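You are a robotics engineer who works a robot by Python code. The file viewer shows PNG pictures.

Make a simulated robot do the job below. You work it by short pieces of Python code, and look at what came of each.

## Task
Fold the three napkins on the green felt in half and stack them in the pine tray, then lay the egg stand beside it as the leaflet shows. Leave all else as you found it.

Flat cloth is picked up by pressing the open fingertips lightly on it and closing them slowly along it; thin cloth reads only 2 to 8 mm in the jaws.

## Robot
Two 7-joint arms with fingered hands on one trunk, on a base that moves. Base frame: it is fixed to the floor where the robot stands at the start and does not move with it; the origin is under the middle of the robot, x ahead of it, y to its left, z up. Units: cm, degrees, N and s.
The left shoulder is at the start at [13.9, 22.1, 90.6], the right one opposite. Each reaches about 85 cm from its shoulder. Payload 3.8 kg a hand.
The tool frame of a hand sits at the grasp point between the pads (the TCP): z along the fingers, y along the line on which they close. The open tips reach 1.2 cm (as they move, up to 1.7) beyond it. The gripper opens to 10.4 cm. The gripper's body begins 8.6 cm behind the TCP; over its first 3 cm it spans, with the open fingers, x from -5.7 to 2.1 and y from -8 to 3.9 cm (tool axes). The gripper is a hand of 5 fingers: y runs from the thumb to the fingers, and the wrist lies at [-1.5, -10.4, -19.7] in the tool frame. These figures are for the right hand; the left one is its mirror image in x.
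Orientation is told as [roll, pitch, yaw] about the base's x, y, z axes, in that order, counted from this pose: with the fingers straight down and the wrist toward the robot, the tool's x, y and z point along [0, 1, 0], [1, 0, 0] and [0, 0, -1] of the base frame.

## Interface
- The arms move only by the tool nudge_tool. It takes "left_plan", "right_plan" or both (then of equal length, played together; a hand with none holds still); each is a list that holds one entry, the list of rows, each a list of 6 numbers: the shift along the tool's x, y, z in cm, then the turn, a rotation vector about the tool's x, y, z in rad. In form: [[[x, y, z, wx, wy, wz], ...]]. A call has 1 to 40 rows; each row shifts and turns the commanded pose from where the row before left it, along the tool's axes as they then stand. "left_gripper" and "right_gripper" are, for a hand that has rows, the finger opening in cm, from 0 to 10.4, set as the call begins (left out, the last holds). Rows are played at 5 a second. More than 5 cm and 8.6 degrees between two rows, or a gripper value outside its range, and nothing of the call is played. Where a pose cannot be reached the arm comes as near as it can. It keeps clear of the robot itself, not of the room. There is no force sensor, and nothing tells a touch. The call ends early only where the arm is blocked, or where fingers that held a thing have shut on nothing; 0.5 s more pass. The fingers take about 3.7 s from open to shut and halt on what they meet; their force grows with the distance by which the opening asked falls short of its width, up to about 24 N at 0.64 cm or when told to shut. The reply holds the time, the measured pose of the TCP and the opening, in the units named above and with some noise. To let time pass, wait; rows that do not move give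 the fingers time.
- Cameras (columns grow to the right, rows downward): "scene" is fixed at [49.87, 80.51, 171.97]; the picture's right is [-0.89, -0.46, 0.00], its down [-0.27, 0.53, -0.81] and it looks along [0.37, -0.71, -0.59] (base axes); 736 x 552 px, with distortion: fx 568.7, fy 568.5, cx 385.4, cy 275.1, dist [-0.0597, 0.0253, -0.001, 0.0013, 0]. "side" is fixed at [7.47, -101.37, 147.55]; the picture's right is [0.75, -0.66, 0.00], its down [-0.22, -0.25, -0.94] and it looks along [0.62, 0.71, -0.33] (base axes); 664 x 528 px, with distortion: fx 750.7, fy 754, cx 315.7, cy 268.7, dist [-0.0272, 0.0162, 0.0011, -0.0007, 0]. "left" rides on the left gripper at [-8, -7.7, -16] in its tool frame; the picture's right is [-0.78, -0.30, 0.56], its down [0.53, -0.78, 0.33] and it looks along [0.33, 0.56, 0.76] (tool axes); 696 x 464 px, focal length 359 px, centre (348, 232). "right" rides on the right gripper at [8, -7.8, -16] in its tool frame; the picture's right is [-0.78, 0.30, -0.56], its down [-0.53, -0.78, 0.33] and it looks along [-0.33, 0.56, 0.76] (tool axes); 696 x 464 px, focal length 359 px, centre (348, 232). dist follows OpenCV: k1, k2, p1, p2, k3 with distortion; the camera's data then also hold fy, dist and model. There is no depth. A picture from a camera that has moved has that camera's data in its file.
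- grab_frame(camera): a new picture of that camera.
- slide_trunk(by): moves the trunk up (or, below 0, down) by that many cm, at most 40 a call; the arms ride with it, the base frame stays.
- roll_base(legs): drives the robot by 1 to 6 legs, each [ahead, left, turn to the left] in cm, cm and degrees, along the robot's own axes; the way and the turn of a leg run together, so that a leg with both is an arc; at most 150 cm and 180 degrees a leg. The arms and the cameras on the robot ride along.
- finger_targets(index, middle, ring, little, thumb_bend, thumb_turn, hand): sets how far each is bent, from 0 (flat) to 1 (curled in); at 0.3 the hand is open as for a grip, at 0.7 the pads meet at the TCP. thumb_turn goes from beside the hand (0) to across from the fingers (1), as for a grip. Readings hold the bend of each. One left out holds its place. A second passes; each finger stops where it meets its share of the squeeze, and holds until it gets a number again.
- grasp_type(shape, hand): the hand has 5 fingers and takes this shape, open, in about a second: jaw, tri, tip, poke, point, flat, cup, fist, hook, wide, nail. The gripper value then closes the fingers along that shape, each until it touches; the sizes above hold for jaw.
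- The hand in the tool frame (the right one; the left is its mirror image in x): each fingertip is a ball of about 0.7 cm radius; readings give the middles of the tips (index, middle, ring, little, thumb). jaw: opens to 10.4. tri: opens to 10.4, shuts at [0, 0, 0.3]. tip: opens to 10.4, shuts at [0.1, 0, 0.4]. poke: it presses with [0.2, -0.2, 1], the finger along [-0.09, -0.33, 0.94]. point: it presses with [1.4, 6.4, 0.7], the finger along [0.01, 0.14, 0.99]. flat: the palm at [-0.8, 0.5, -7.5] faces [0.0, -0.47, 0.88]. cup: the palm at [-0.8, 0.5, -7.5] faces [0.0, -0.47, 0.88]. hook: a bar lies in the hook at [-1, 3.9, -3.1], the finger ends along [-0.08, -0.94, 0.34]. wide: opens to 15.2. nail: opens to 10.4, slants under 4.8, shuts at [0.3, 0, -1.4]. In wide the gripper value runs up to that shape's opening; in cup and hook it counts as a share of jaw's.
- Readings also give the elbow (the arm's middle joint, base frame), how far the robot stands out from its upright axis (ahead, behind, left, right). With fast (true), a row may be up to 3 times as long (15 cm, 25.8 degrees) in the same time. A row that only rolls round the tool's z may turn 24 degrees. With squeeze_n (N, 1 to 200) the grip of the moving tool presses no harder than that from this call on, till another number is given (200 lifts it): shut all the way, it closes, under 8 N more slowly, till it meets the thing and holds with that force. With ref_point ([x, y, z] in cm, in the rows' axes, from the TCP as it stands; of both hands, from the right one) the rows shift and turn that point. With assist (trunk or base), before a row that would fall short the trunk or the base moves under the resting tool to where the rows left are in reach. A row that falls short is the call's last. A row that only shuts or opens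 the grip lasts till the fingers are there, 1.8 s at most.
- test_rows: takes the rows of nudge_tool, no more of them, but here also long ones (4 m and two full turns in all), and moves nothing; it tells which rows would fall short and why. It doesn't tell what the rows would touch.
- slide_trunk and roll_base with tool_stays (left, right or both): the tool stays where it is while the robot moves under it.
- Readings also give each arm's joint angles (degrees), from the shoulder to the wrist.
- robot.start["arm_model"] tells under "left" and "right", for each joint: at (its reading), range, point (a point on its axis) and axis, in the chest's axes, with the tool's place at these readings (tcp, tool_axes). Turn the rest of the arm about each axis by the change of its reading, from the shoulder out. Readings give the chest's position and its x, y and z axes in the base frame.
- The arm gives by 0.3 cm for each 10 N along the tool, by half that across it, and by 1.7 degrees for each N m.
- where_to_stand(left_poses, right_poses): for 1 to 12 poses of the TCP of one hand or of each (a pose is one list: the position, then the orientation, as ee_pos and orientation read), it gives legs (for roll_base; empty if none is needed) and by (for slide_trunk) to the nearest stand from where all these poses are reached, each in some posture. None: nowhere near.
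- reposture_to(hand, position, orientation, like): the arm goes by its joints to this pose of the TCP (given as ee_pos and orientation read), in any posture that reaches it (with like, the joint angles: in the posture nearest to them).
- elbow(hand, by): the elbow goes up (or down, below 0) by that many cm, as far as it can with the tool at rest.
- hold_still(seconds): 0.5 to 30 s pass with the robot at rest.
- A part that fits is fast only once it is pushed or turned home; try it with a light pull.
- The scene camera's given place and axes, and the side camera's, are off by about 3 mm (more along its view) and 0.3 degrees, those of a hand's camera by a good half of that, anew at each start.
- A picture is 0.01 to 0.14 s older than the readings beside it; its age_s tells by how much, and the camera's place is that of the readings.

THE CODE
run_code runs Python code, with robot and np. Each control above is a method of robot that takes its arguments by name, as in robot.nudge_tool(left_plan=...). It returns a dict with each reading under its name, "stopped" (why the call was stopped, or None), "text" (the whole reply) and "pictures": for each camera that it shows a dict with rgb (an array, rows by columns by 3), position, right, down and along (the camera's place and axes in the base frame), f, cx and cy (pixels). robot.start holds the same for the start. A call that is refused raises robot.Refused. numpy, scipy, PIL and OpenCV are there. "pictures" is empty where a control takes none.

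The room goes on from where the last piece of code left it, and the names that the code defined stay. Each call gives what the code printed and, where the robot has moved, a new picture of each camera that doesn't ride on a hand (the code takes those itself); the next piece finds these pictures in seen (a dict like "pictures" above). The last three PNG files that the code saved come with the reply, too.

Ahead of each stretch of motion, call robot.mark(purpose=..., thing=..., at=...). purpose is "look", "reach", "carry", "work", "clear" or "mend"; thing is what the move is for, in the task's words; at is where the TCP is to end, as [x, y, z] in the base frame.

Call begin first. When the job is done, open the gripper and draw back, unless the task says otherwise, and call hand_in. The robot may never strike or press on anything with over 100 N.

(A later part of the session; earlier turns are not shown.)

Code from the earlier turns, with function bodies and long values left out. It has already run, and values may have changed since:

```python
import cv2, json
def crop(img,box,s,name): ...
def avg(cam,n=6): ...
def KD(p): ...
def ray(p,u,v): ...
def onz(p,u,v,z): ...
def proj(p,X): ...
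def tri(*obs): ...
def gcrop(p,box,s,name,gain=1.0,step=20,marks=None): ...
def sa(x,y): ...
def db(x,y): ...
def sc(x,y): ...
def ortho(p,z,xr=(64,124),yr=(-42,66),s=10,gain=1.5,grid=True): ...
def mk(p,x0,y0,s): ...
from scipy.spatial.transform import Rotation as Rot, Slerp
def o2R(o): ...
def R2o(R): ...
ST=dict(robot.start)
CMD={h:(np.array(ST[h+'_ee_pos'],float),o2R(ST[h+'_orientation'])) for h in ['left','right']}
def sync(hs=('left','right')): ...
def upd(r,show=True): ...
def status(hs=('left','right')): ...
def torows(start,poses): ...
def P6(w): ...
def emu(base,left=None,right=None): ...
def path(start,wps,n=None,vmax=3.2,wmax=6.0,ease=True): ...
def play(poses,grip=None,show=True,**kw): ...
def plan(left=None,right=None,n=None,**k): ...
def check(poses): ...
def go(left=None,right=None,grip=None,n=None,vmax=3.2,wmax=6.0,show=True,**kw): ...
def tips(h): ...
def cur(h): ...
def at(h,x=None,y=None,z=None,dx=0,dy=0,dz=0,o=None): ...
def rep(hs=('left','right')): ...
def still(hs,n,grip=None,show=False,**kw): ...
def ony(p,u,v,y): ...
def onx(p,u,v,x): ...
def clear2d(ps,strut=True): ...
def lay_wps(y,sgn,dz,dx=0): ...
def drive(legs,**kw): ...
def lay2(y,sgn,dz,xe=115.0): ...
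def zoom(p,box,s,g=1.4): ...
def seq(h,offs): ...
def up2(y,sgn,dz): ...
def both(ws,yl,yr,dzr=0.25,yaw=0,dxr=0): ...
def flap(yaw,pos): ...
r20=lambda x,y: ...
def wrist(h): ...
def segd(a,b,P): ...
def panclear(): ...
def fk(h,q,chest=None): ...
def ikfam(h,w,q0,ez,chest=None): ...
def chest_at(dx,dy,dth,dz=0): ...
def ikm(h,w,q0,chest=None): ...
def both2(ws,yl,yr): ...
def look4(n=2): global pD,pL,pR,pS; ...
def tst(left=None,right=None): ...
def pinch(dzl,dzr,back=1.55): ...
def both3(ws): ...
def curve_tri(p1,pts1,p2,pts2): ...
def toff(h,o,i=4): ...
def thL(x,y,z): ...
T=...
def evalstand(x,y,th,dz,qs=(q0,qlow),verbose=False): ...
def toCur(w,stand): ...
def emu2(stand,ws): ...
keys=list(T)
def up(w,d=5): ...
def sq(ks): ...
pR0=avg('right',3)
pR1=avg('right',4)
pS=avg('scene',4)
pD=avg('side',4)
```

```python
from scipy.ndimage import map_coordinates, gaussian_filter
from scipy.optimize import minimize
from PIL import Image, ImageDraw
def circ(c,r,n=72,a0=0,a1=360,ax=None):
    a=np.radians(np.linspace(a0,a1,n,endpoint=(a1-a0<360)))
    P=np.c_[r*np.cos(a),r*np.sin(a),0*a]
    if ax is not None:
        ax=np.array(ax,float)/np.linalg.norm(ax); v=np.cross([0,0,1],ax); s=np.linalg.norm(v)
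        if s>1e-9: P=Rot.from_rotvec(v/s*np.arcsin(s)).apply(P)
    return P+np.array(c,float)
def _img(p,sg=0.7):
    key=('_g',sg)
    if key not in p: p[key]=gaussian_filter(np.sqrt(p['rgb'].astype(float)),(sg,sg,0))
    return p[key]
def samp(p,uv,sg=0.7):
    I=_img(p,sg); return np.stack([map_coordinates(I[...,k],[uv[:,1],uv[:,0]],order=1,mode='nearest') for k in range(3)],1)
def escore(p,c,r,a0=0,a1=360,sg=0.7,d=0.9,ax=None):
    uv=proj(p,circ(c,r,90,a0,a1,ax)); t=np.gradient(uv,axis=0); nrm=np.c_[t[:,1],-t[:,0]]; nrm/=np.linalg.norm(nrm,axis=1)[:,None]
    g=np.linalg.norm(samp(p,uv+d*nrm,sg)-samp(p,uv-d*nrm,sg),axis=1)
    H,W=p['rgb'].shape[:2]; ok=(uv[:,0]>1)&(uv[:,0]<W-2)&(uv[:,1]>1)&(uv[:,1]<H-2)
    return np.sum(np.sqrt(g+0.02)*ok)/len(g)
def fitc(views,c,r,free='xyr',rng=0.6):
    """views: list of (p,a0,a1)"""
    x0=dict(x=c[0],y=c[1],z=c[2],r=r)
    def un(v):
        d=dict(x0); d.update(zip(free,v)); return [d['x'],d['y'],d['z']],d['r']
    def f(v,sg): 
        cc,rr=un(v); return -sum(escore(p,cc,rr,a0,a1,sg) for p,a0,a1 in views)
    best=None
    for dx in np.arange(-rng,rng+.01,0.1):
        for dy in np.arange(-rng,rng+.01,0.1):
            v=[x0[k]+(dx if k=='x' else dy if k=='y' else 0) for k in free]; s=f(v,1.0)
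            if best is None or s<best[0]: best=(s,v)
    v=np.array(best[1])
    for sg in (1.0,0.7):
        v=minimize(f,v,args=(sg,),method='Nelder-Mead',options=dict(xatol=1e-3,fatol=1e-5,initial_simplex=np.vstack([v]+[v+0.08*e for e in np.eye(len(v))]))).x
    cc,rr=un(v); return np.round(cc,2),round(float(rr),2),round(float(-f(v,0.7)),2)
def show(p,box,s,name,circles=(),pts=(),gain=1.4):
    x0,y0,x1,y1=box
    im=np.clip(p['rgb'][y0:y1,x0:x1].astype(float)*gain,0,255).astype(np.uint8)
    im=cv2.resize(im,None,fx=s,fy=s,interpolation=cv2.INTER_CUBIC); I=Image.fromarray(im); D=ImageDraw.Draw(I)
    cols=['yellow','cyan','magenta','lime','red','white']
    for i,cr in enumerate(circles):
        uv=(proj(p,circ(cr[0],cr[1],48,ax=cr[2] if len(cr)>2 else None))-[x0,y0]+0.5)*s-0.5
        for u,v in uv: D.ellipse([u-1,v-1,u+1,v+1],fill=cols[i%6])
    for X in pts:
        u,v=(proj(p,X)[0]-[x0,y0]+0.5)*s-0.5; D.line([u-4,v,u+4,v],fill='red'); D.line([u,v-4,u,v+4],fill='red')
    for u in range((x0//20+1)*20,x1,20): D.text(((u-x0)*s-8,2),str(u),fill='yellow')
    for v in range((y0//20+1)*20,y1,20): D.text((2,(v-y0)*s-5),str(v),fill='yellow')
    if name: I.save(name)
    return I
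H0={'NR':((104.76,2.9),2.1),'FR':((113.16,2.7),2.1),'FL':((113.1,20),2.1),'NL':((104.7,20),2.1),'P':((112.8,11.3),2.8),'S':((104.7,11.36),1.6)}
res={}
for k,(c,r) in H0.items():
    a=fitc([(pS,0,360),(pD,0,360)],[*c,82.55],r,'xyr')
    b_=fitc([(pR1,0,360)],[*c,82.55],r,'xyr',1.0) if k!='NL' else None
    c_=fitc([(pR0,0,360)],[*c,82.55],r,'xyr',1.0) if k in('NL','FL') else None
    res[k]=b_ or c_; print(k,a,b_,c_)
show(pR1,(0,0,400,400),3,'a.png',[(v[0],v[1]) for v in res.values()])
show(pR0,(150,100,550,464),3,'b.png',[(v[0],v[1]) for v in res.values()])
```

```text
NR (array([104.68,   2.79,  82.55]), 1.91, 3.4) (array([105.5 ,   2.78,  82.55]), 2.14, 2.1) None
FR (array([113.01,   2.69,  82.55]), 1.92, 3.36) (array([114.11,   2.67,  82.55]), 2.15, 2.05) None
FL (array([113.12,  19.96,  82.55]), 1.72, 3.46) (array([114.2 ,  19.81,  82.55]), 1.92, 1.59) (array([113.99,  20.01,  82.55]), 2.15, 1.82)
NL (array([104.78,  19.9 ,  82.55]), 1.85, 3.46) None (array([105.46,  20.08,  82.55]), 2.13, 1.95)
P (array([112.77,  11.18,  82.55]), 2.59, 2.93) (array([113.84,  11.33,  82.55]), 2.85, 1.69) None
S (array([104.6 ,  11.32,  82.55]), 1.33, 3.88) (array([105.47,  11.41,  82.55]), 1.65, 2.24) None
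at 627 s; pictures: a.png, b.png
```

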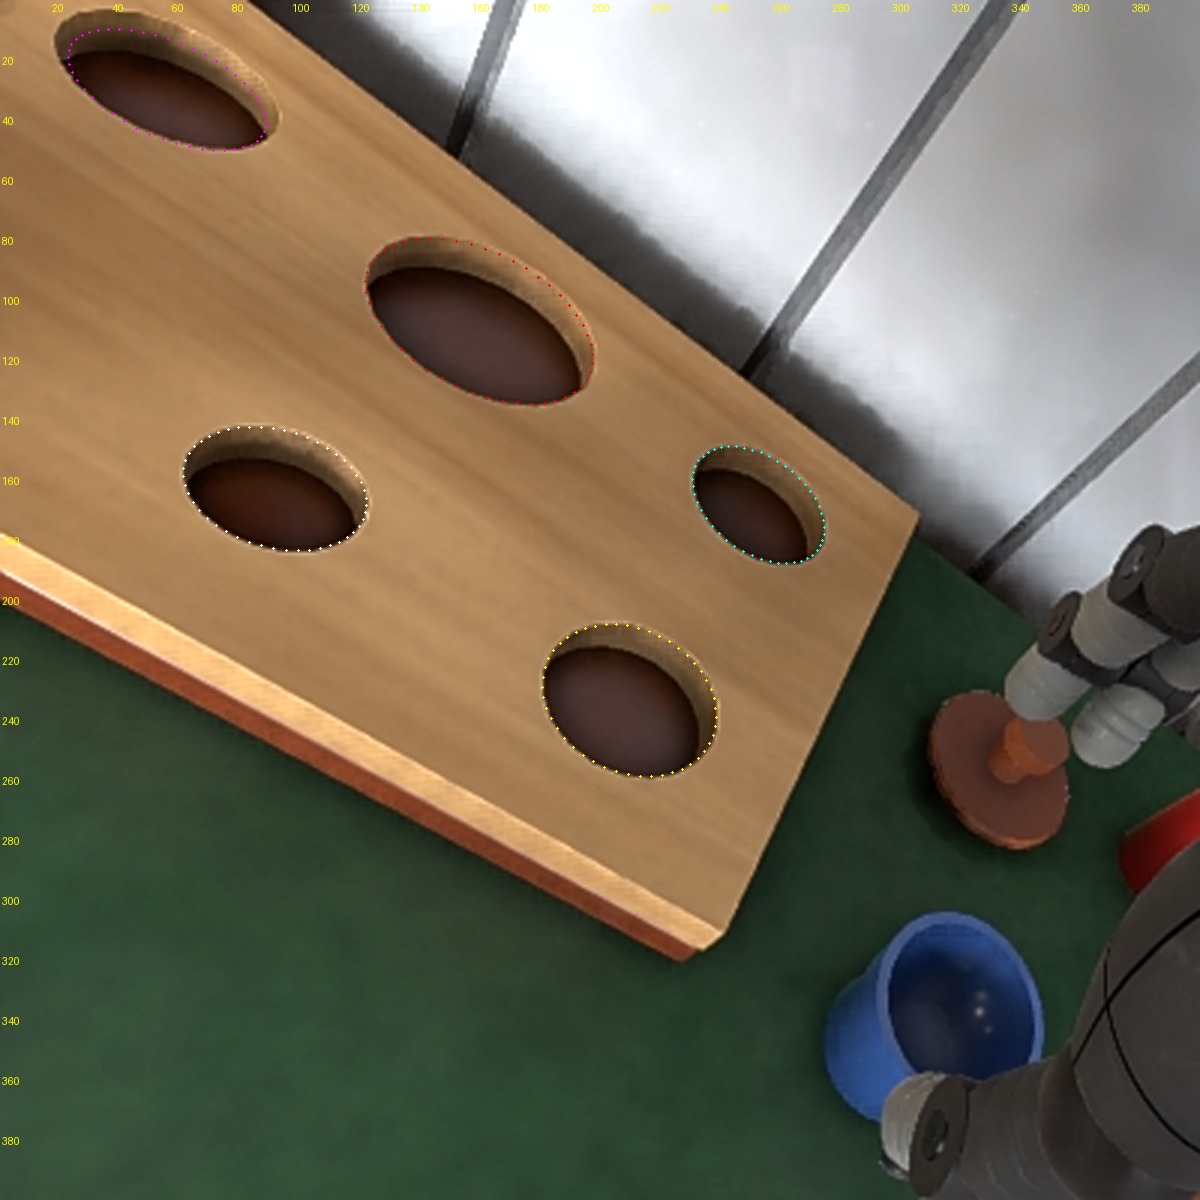

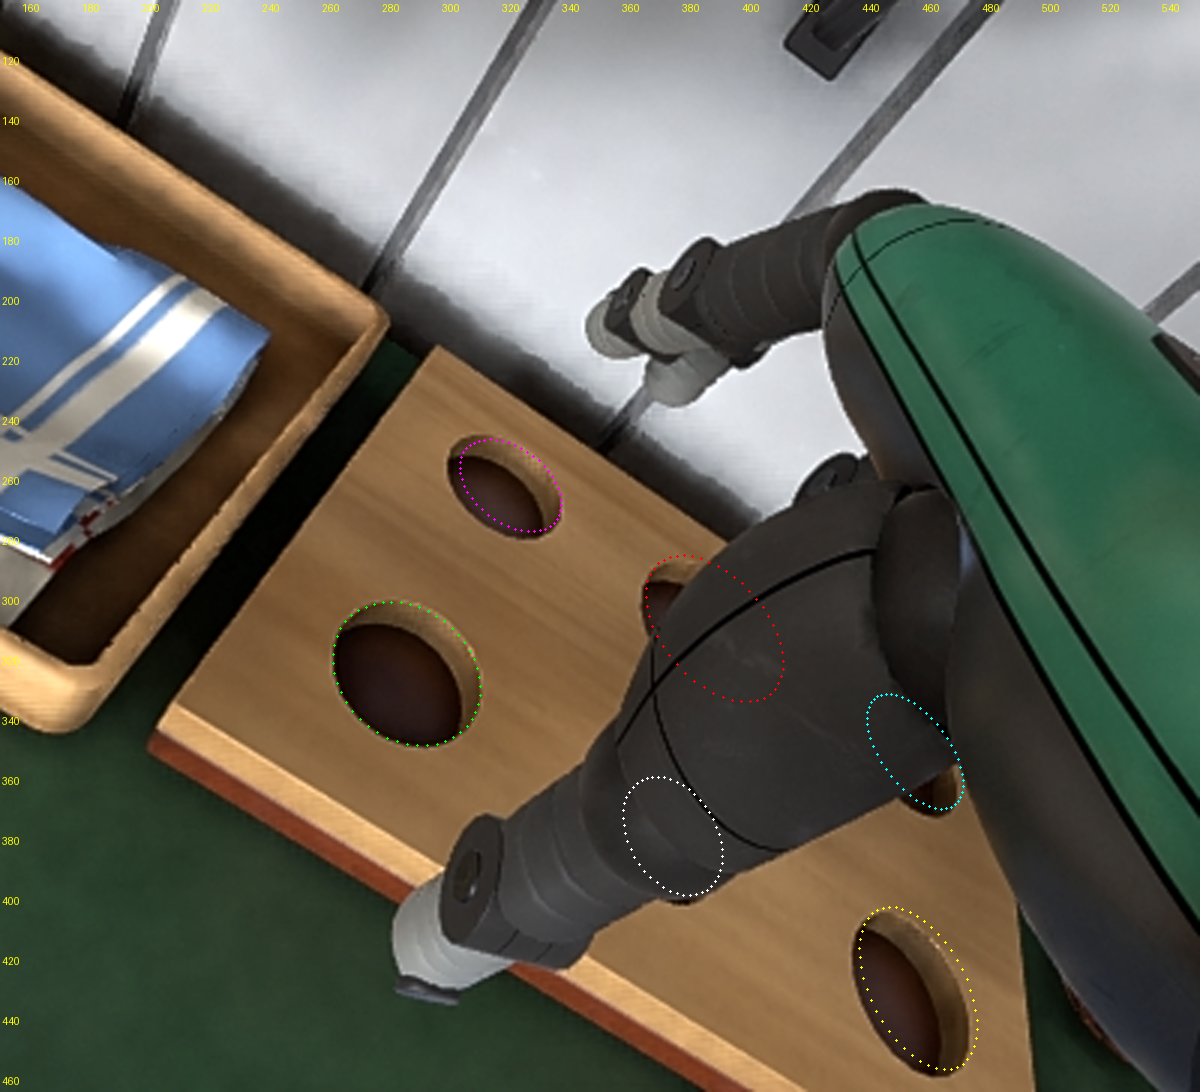

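```python
for z in (82.55,82.75,82.95,83.15):
    a=fitc([(pR1,0,360)],[105.4,2.8,z],2.12,'xyr',0.5); b_=fitc([(pR0,0,360)],[105.2,2.8,z],2.12,'xyr',0.5)
    c_=fitc([(pR1,0,360)],[114.2-(z-82.55),20.2,z],2.15,'xy',0.5); d=fitc([(pR0,0,360)],[113.9-(z-82.55),20,z],2.12,'xyr',0.5)
    print(z,a,b_,c_,d)
# own fingertips in the picture
tp=tips('right')
show(pR1,(260,160,460,430),4.5,'a.png',[],[tp[0],tp[1],tp[4]])
for nm,c,r in [('pot',(102.7,-17.2,84.4),2.6),('C',(101.2,-7.6,83.7),2.4),('D',(114.7,-22.4,83.7),2.4),('B',(83.3,-32.1,83.7),2.4),('A',(74.2,-29.9,83.7),2.4),('lid',(111,-8.2,81.7),2.6)]:
    print(nm,fitc([(pS,0,360),(pD,0,360)],c,r,'xyzr',0.4))
```

```text
82.55 (array([105.5 ,   2.78,  82.55]), 2.14, 2.1) (array([105.14,   3.1 ,  82.55]), 2.11, 2.03) (array([114.48,  20.03,  82.55]), 2.15, 1.79) (array([113.99,  20.01,  82.55]), 2.15, 1.82)
82.75 (array([105.35,   2.79,  82.75]), 2.12, 2.1) (array([104.98,   3.27,  82.75]), 2.09, 2.03) (array([114.27,  19.89,  82.75]), 2.15, 1.82) (array([113.75,  20.04,  82.75]), 2.13, 1.82)
82.95 (array([105.2 ,   2.8 ,  82.95]), 2.11, 2.1) (array([104.82,   3.45,  82.95]), 2.07, 2.03) (array([114.06,  19.76,  82.95]), 2.15, 1.82) (array([113.52,  20.07,  82.95]), 2.11, 1.82)
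83.15 (array([105.06,   2.82,  83.15]), 2.09, 2.1) (array([104.66,   3.63,  83.15]), 2.05, 2.03) (array([113.85,  19.62,  83.15]), 2.15, 1.77) (array([113.28,  20.1 ,  83.15]), 2.09, 1.82)
pot (array([102.55, -17.43,  84.37]), 2.42, 2.61)
C (array([101.02,  -7.98,  83.87]), 2.41, 2.9)
D (array([114.34, -22.56,  83.7 ]), 2.17, 2.35)
B (array([ 82.66, -32.63,  83.82]), 2.28, 2.93)
A (array([ 73.67, -30.24,  83.86]), 2.28, 2.82)
lid (array([111.  ,  -8.12,  81.26]), 2.78, 2.46)
at 627 s; pictures: a.png
```

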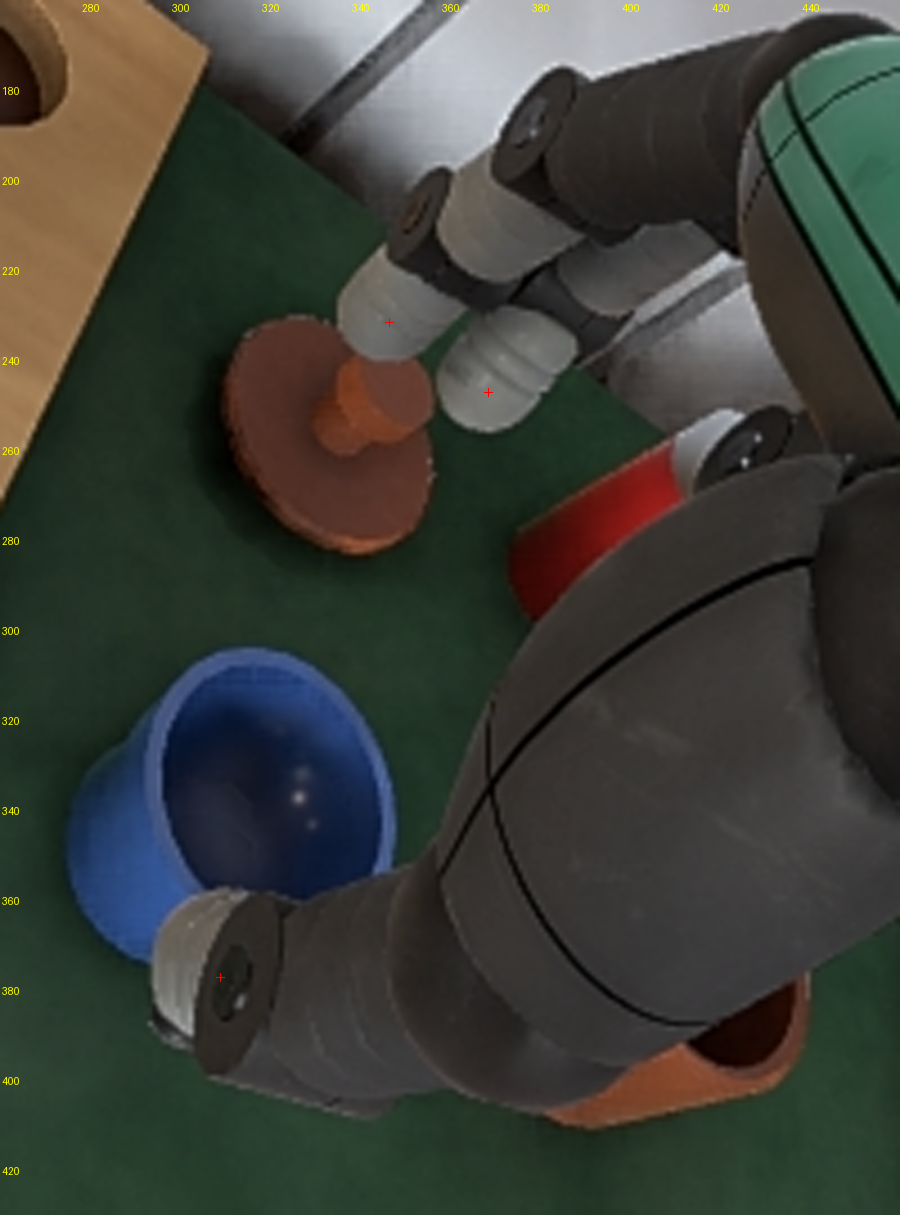

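```python
print('C',fitc([(pR1,-60,200)],[101.6,-7.7,83.95],2.42,'xyr',0.5))
print('lid',fitc([(pR1,0,360)],[111.6,-8.2,81.9],2.7,'xyr',0.6))
go(right=[[101.5,-13,90.5,-2,-10,-3],[103.0,-17.3,88.0,-3,-9,-5]])
avg('right',1); pR=avg('right',4); pS=avg('scene',4); pD=avg('side',4)
print(ST['right_joint angles'])
f=fitc([(pR,-40,150)],[103.1,-17.3,84.6],2.6,'xyr',0.6); print(f)
show(pR,(200,150,460,440),4,'a.png',[(f[0],f[1]),([f[0][0],f[0][1],80.4],f[1])])
```

```text
C (array([101.77,  -7.61,  83.95]), 2.34, 1.53)
lid (array([111.07,  -7.91,  81.9 ]), 2.78, 1.54)
t 628.9 stopped None base [38.51, 22.14, 21.0]
  right [103.04 -17.28  88.05] [-2.9 -9.1 -5.1] w 6.99 err [0.04 0.02 0.05] elbow [ 58.12 -22.99  98.72]
[-25.7, 64.6, 51.0, 105.8, 53.2, -62.3, 23.4]
(array([103.28, -17.65,  84.6 ]), 2.53, 0.33)
at 629 s; pictures: scene, side, a.png
```

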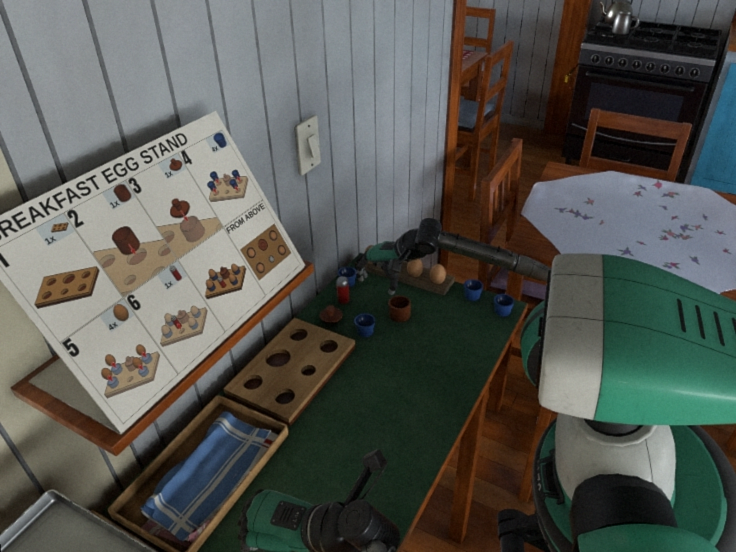

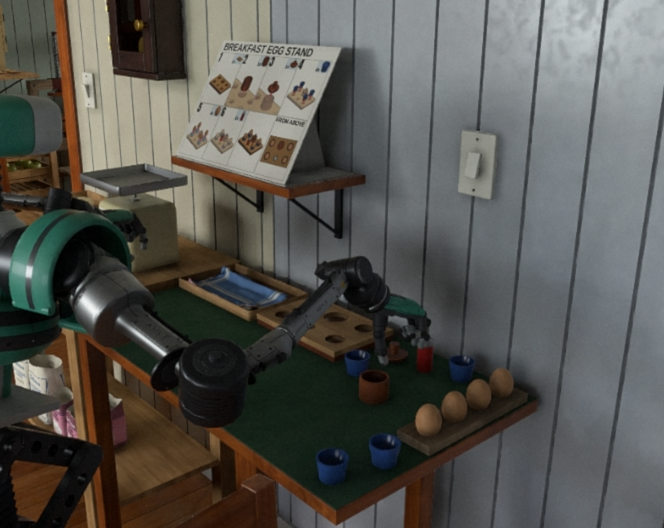

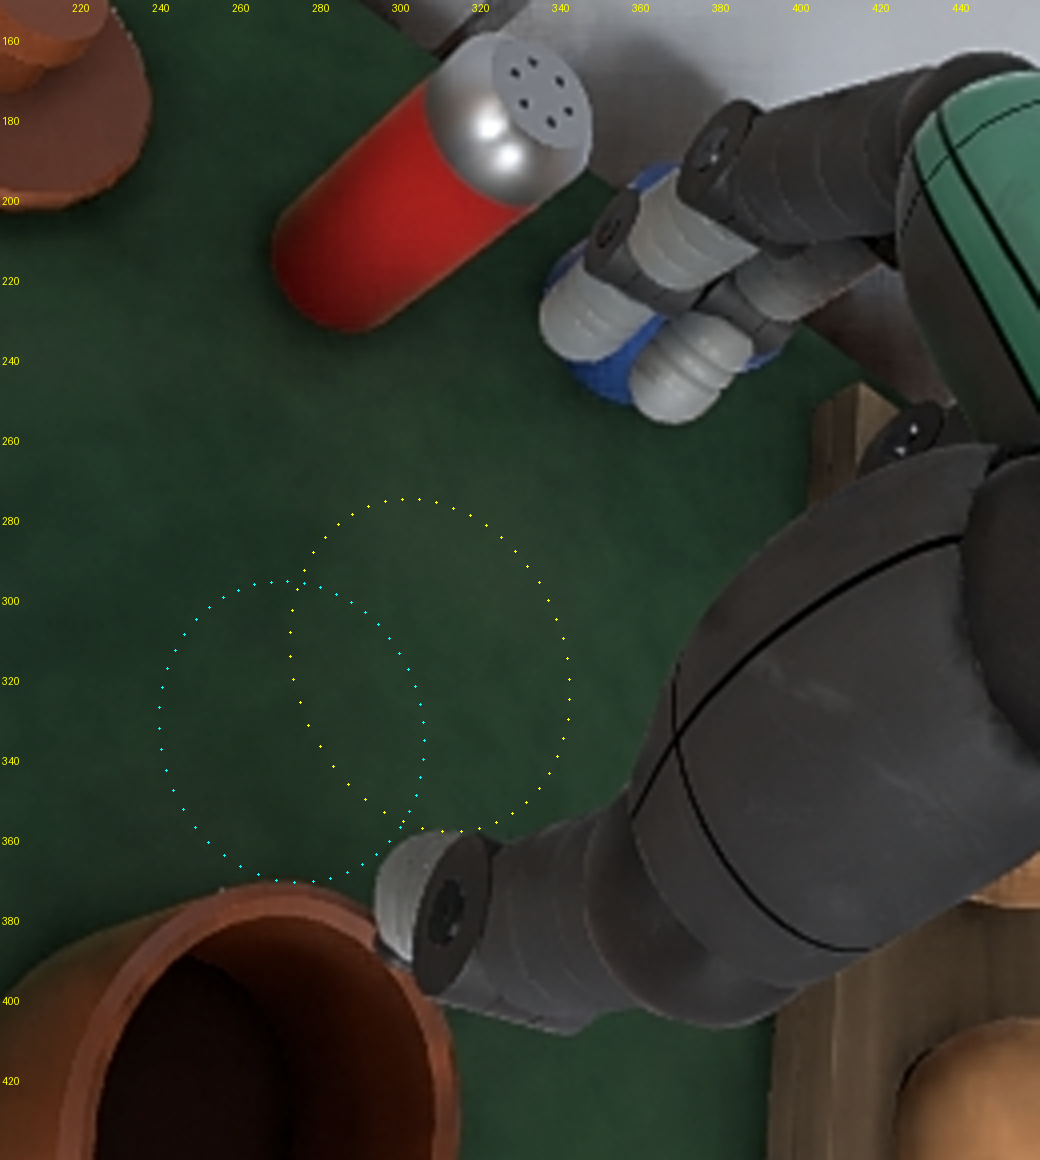

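```python
pR=avg('right',4); pS=avg('scene',4); pD=avg('side',4)
print(tips('right'))
X,e=tri((pS,400,303),(pD,373.5,377)); print(X,e)
print('pot fixed',fitc([(pS,0,360),(pD,0,360)],[X[0],X[1],84.4],2.5,'xyzr',0.5))
f=fitc([(pR,-70,130)],[X[0]+0.5,X[1],84.6],2.6,'xyr',0.9); print(f)
for nm,c,r in [('C',(101.2,-7.6,83.7),2.4),('D',(114.7,-22.4,83.7),2.4),('B',(83.0,-32.4,83.7),2.4),('A',(73.9,-30.1,83.7),2.4),('lid',(111,-8.2,81.7),2.6)]:
    print(nm,fitc([(pS,0,360),(pD,0,360)],c,r,'xyzr',0.4))
show(pR,(0,0,696,464),2,'a.png',[(f[0],f[1]),([f[0][0],f[0][1],80.4],f[1])])
gcrop(pD,(300,285,550,495),4.5,'b.png',1.6,20)
```

```text
[[107.3  -16.85  88.26]
 [107.08 -18.56  88.35]
 [101.28 -19.33  93.53]
 [100.96 -20.6   94.07]
 [ 98.93 -16.92  87.12]]
[ 96.32 -16.68  84.2 ] [0.25, 0.25]
pot fixed (array([ 96.71, -16.98,  84.34]), 2.19, 3.2)
(array([ 96.79, -17.  ,  84.6 ]), 2.42, 1.65)
C (array([100.8 ,  -7.95,  83.82]), 2.21, 2.9)
D (array([114.24, -22.65,  83.79]), 2.2, 2.74)
B (array([ 82.65, -32.62,  83.82]), 2.29, 2.85)
A (array([ 73.66, -30.26,  83.86]), 2.28, 2.83)
lid (array([110.96,  -8.16,  81.14]), 2.78, 2.41)
at 629 s; pictures: a.png, b.png
```

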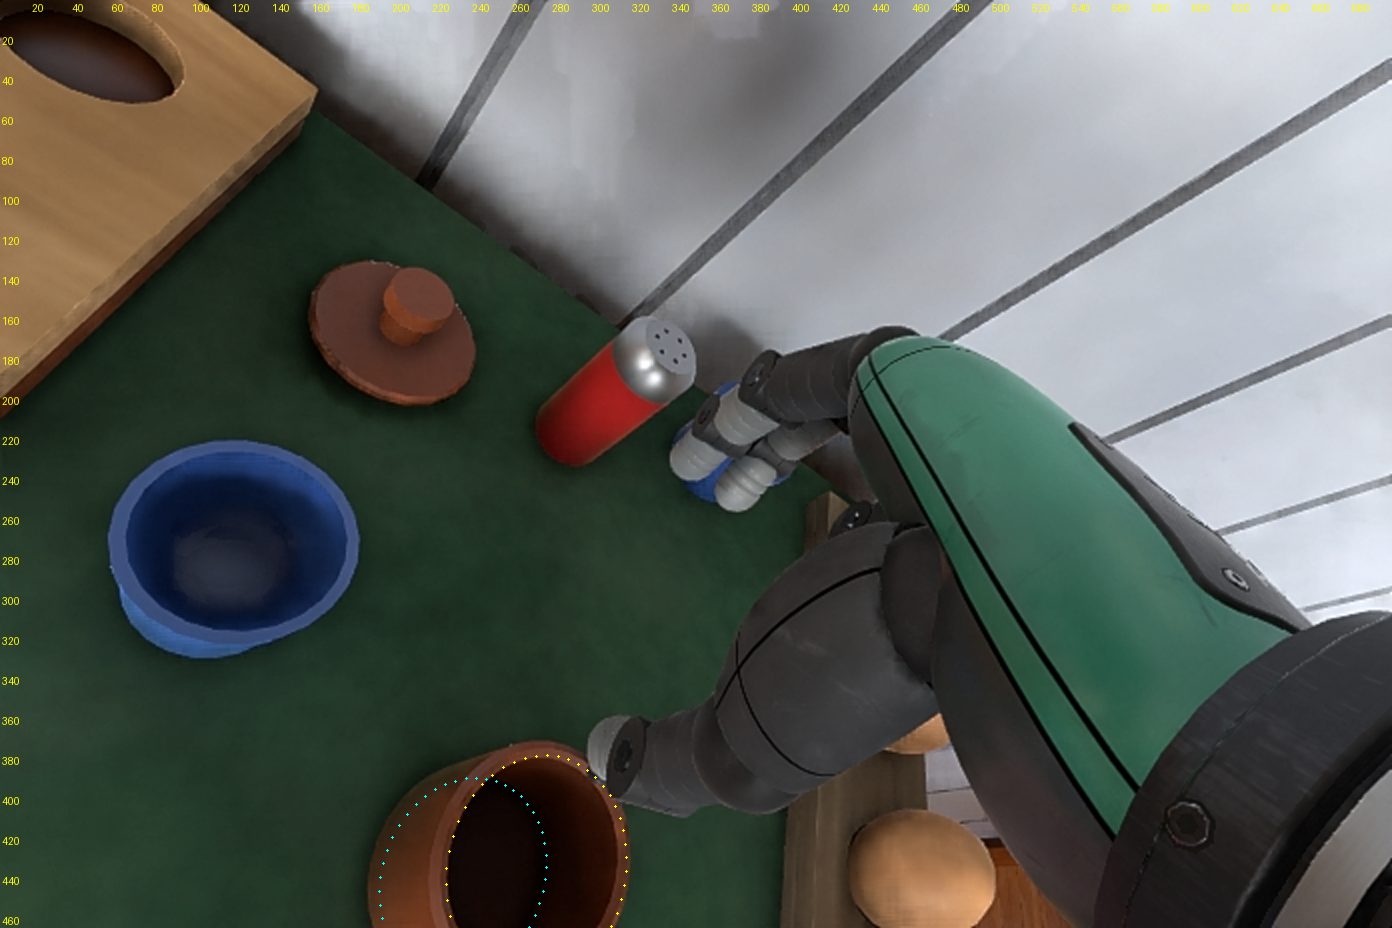

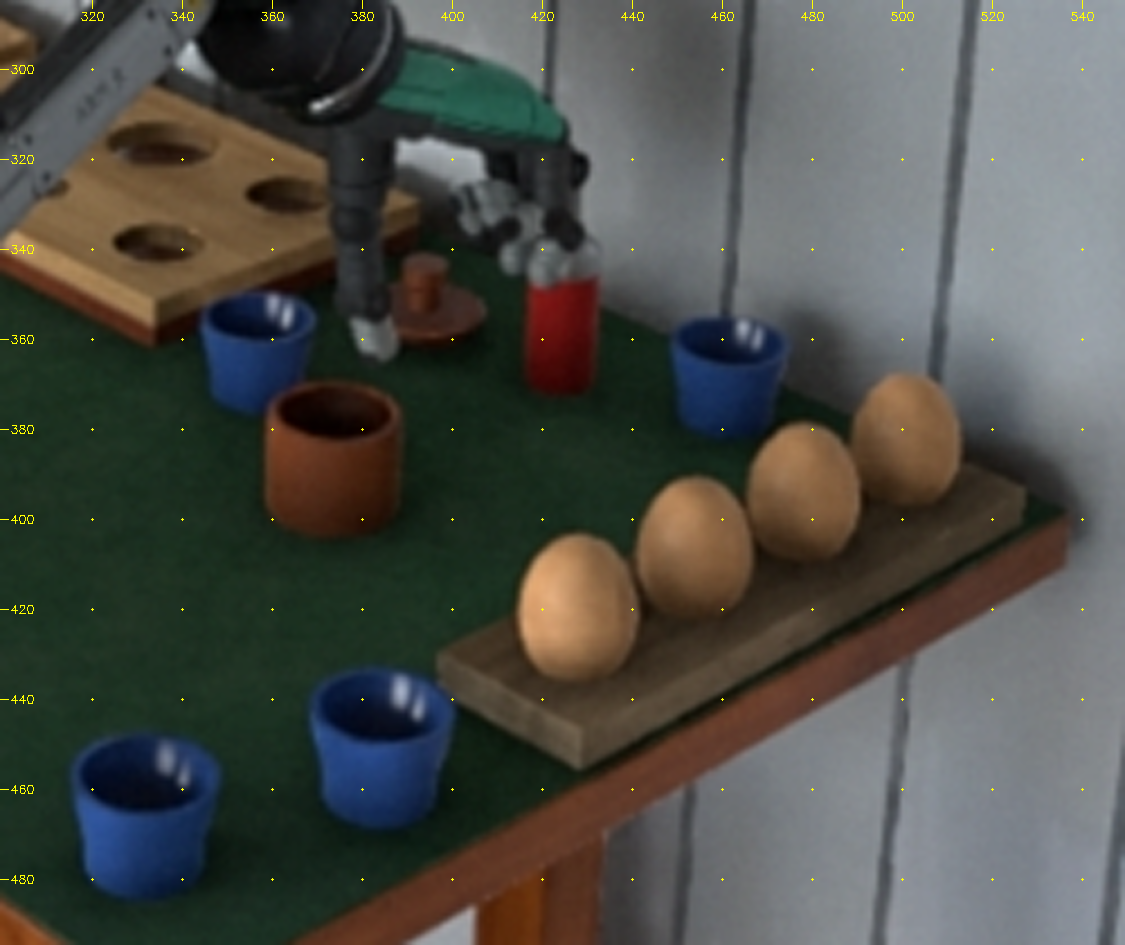

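```python
def fitpts(p,pts,z):
    P=np.array([onz(p,u,v,z)[:2] for u,v in pts]); A=np.c_[2*P,np.ones(len(P))]; s=np.linalg.lstsq(A,(P**2).sum(1),rcond=None)[0]
    r=np.sqrt(s[2]+s[0]**2+s[1]**2); return np.round([s[0],s[1],z],2),round(float(r),2),np.round(np.linalg.norm(P-s[:2],axis=1)-r,2)
print('pot',fitpts(pR,[(270,370),(314.5,425),(214.5,440),(240,380.5),(291,376.5),(222,405)],84.6))
f=fitc([(pR,-70,170)],[96.85,-16.95,84.6],2.62,'xyr',0.2); print(f)
for z in (83.8,84.0,84.2):
    print('C',fitc([(pR,0,360)],[101.5,-7.7,z],2.38,'xyr',0.4),fitc([(pR1,-60,200)],[101.7,-7.6,z],2.36,'xyr',0.4))
for z in (81.4,81.7,82.0):
    print('lid',fitc([(pR,0,360)],[111.5,-8.1,z],2.7,'xyr',0.6),fitc([(pR1,0,360)],[111.5,-8.1,z],2.7,'xyr',0.6))
print('knob',tri((pR,209,146),(pR1,349,247)), 'shaker top',tri((pR,335.5,173),(pD,425.5,337.5),(pS,341.3,278)))
show(pR,(40,110,360,464),3.5,'a.png',[(f[0],f[1]),([f[0][0],f[0][1],80.35],f[1])])
```

```text
pot (array([ 96.88, -16.82,  84.6 ]), 2.66, array([-0.01,  0.  , -0.  ,  0.02,  0.  , -0.01]))
(array([ 96.84, -16.83,  84.6 ]), 2.27, 1.76)
C (array([101.83,  -7.8 ,  83.8 ]), 2.38, 1.39) (array([101.87,  -7.7 ,  83.8 ]), 2.36, 1.53)
C (array([101.78,  -7.66,  84.  ]), 2.37, 1.38) (array([101.74,  -7.59,  84.  ]), 2.33, 1.53)
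C (array([101.7 ,  -7.66,  84.2 ]), 2.34, 1.38) (array([101.62,  -7.48,  84.2 ]), 2.31, 1.53)
lid (array([111.67,  -8.25,  81.4 ]), 2.86, 1.51) (array([111.55,  -8.17,  81.4 ]), 2.83, 1.54)
lid (array([111.41,  -8.24,  81.7 ]), 2.82, 1.51) (array([111.26,  -8.01,  81.7 ]), 2.8, 1.54)
lid (array([111.16,  -8.23,  82.  ]), 2.78, 1.51) (array([110.97,  -7.86,  82.  ]), 2.76, 1.54)
knob (array([111.02,  -8.12,  84.15]), [0.07, 0.07]) shaker top (array([112.09, -15.53,  87.17]), [0.33, 0.58, 0.27])
at 629 s; pictures: a.png
```

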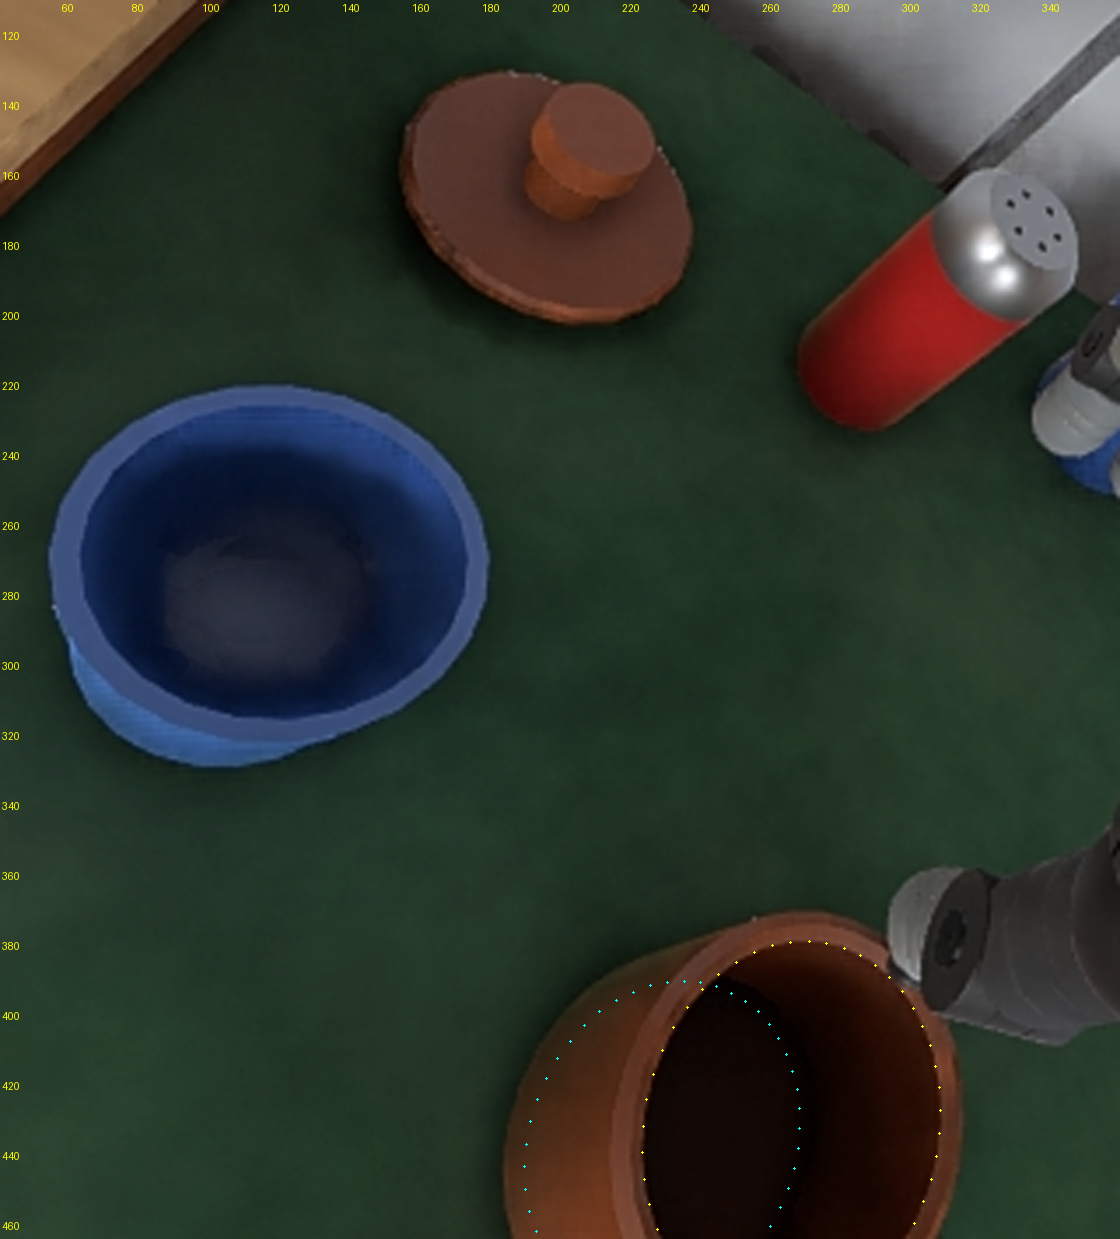

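```python
robot.mark(purpose='reach',thing='pot of the egg stand',at=[96.9,-16.8,83.6])
oP=[-3,-9,-3]
go(right=[[98.2,-16.9,87.7]+oP,[96.9,-16.8,86.2]+oP,[96.85,-16.8,83.6]+oP],vmax=2.0)
avg('right',1); pR=avg('right',4); pD=avg('side',3)
f=fitc([(pR,-40,150)],[96.87,-16.83,84.6],2.27,'xyr',0.4); print(f); print(tips('right')[[0,1,4]])
show(pR,(200,150,460,440),4,'a.png',[(f[0],f[1]),(f[0],2.66),([f[0][0],f[0][1],80.35],2.66)])
gcrop(pD,(320,320,450,420),8,'b.png',1.6,20)
```

```text
t 630.8 stopped None base [38.51, 22.14, 21.0]
  right [ 96.87 -16.83  83.64] [-3.1 -9.2 -2.8] w 6.99 err [ 0.02 -0.03  0.04] elbow [ 51.6  -21.71  94.7 ]
(array([ 96.75, -16.97,  84.6 ]), 2.33, 1.75)
[[101.1  -16.23  83.85]
 [100.95 -17.95  83.95]
 [ 92.75 -16.63  82.7 ]]
at 631 s; pictures: scene, side, a.png, b.png
```

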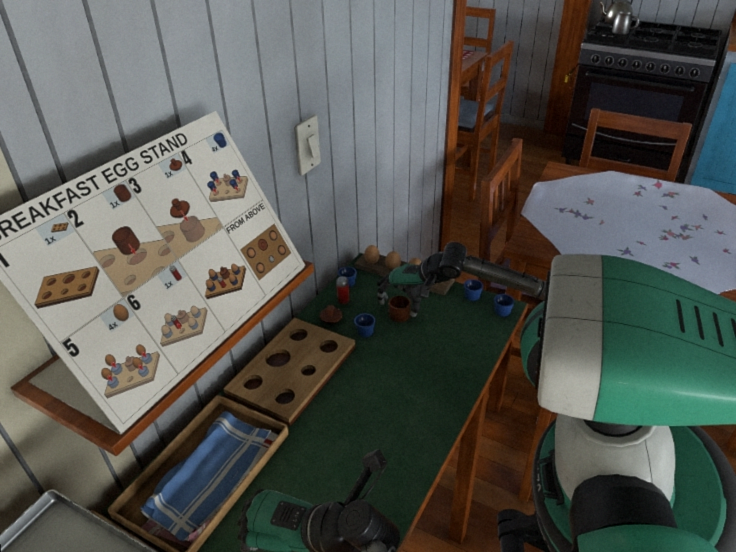

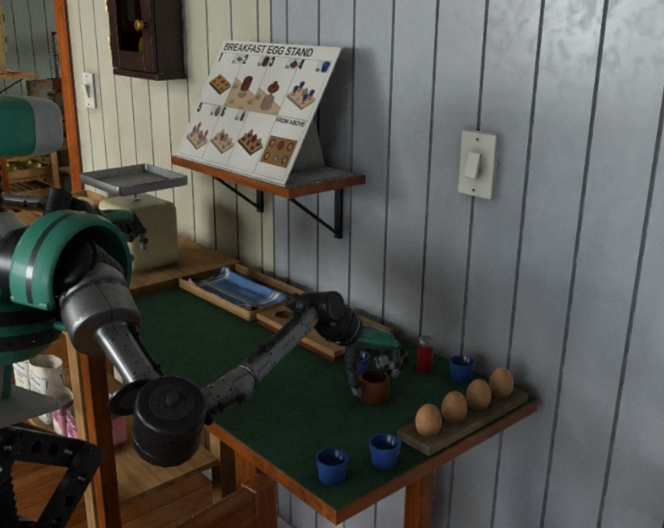

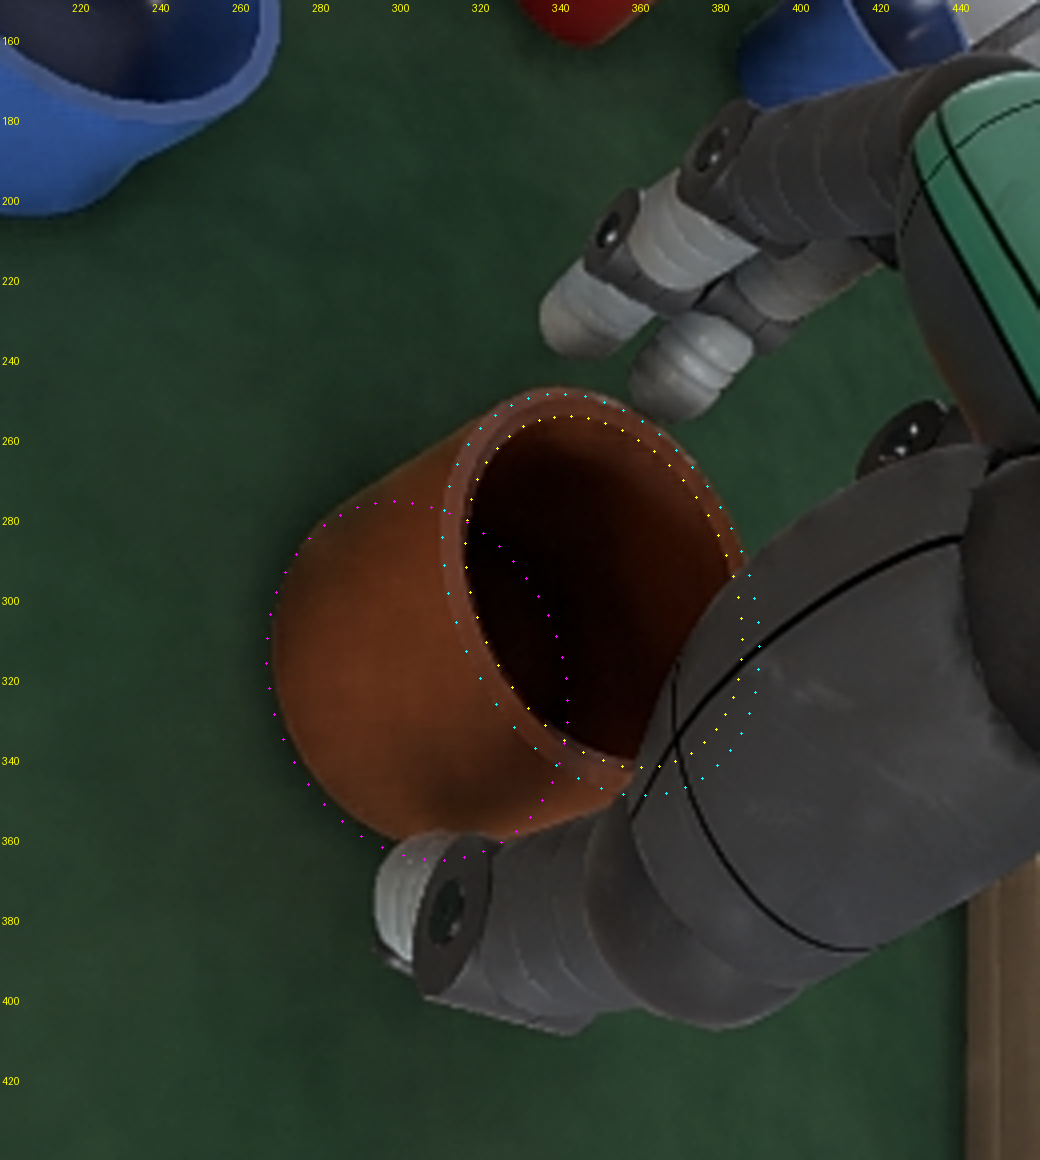

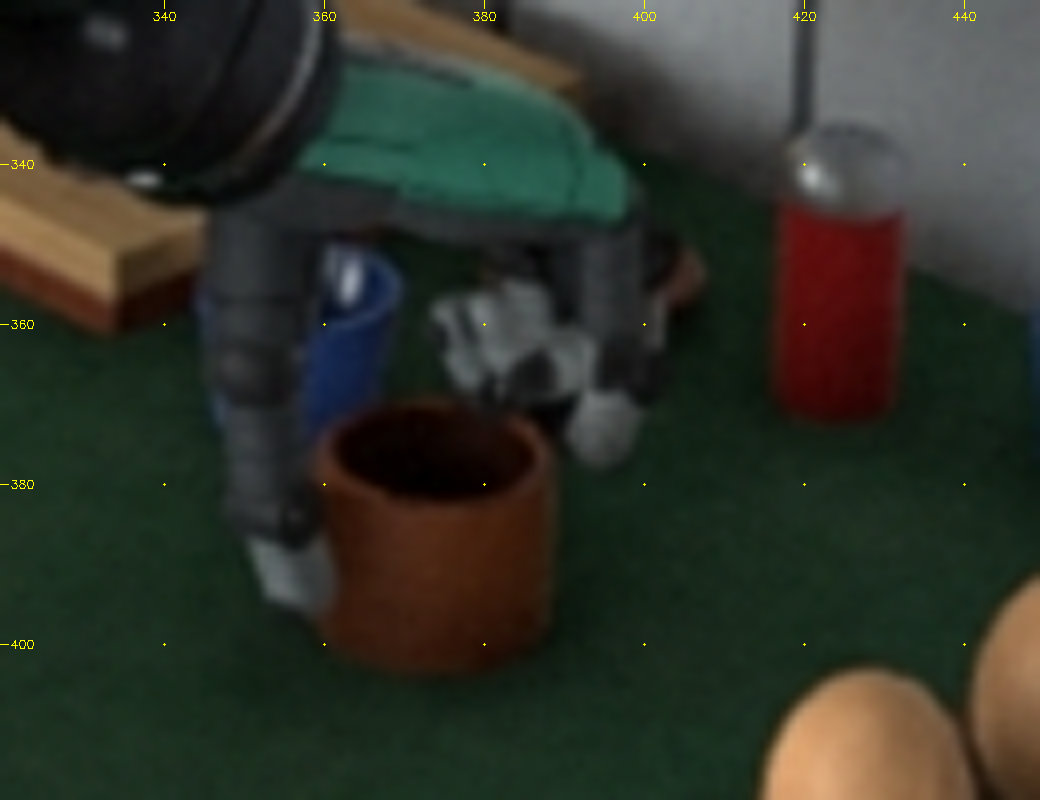

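```python
pRa=pR
def hold(h='right',grip=None,n=1,**kw):
    return play({h:[CMD[h]]*n},grip,**kw)
hold(grip=0,n=1,squeeze_n=9)
print(ST['right_fingertips'],ST['right_width'])
avg('right',1); pR=avg('right',4)
show(pR,(200,150,460,440),4,'a.png',[(f[0],f[1]),(f[0],2.66),([f[0][0],f[0][1],80.35],2.66)])
```

```text
t 632.5 stopped None base [38.51, 22.14, 21.0]
  right [ 96.83 -16.88  83.65] [-3.1 -9.2 -2.8] w 4.6 err [-0.02 -0.08  0.05] elbow [ 51.62 -21.71  94.61]
[[0.91, 3.01, 0.37], [-0.89, 3.03, 0.38], [-2.41, -0.71, -5.95], [-3.53, -0.79, -6.45], [0.01, -3.24, 0.38]] 4.6
at 633 s; pictures: scene, side, a.png
```

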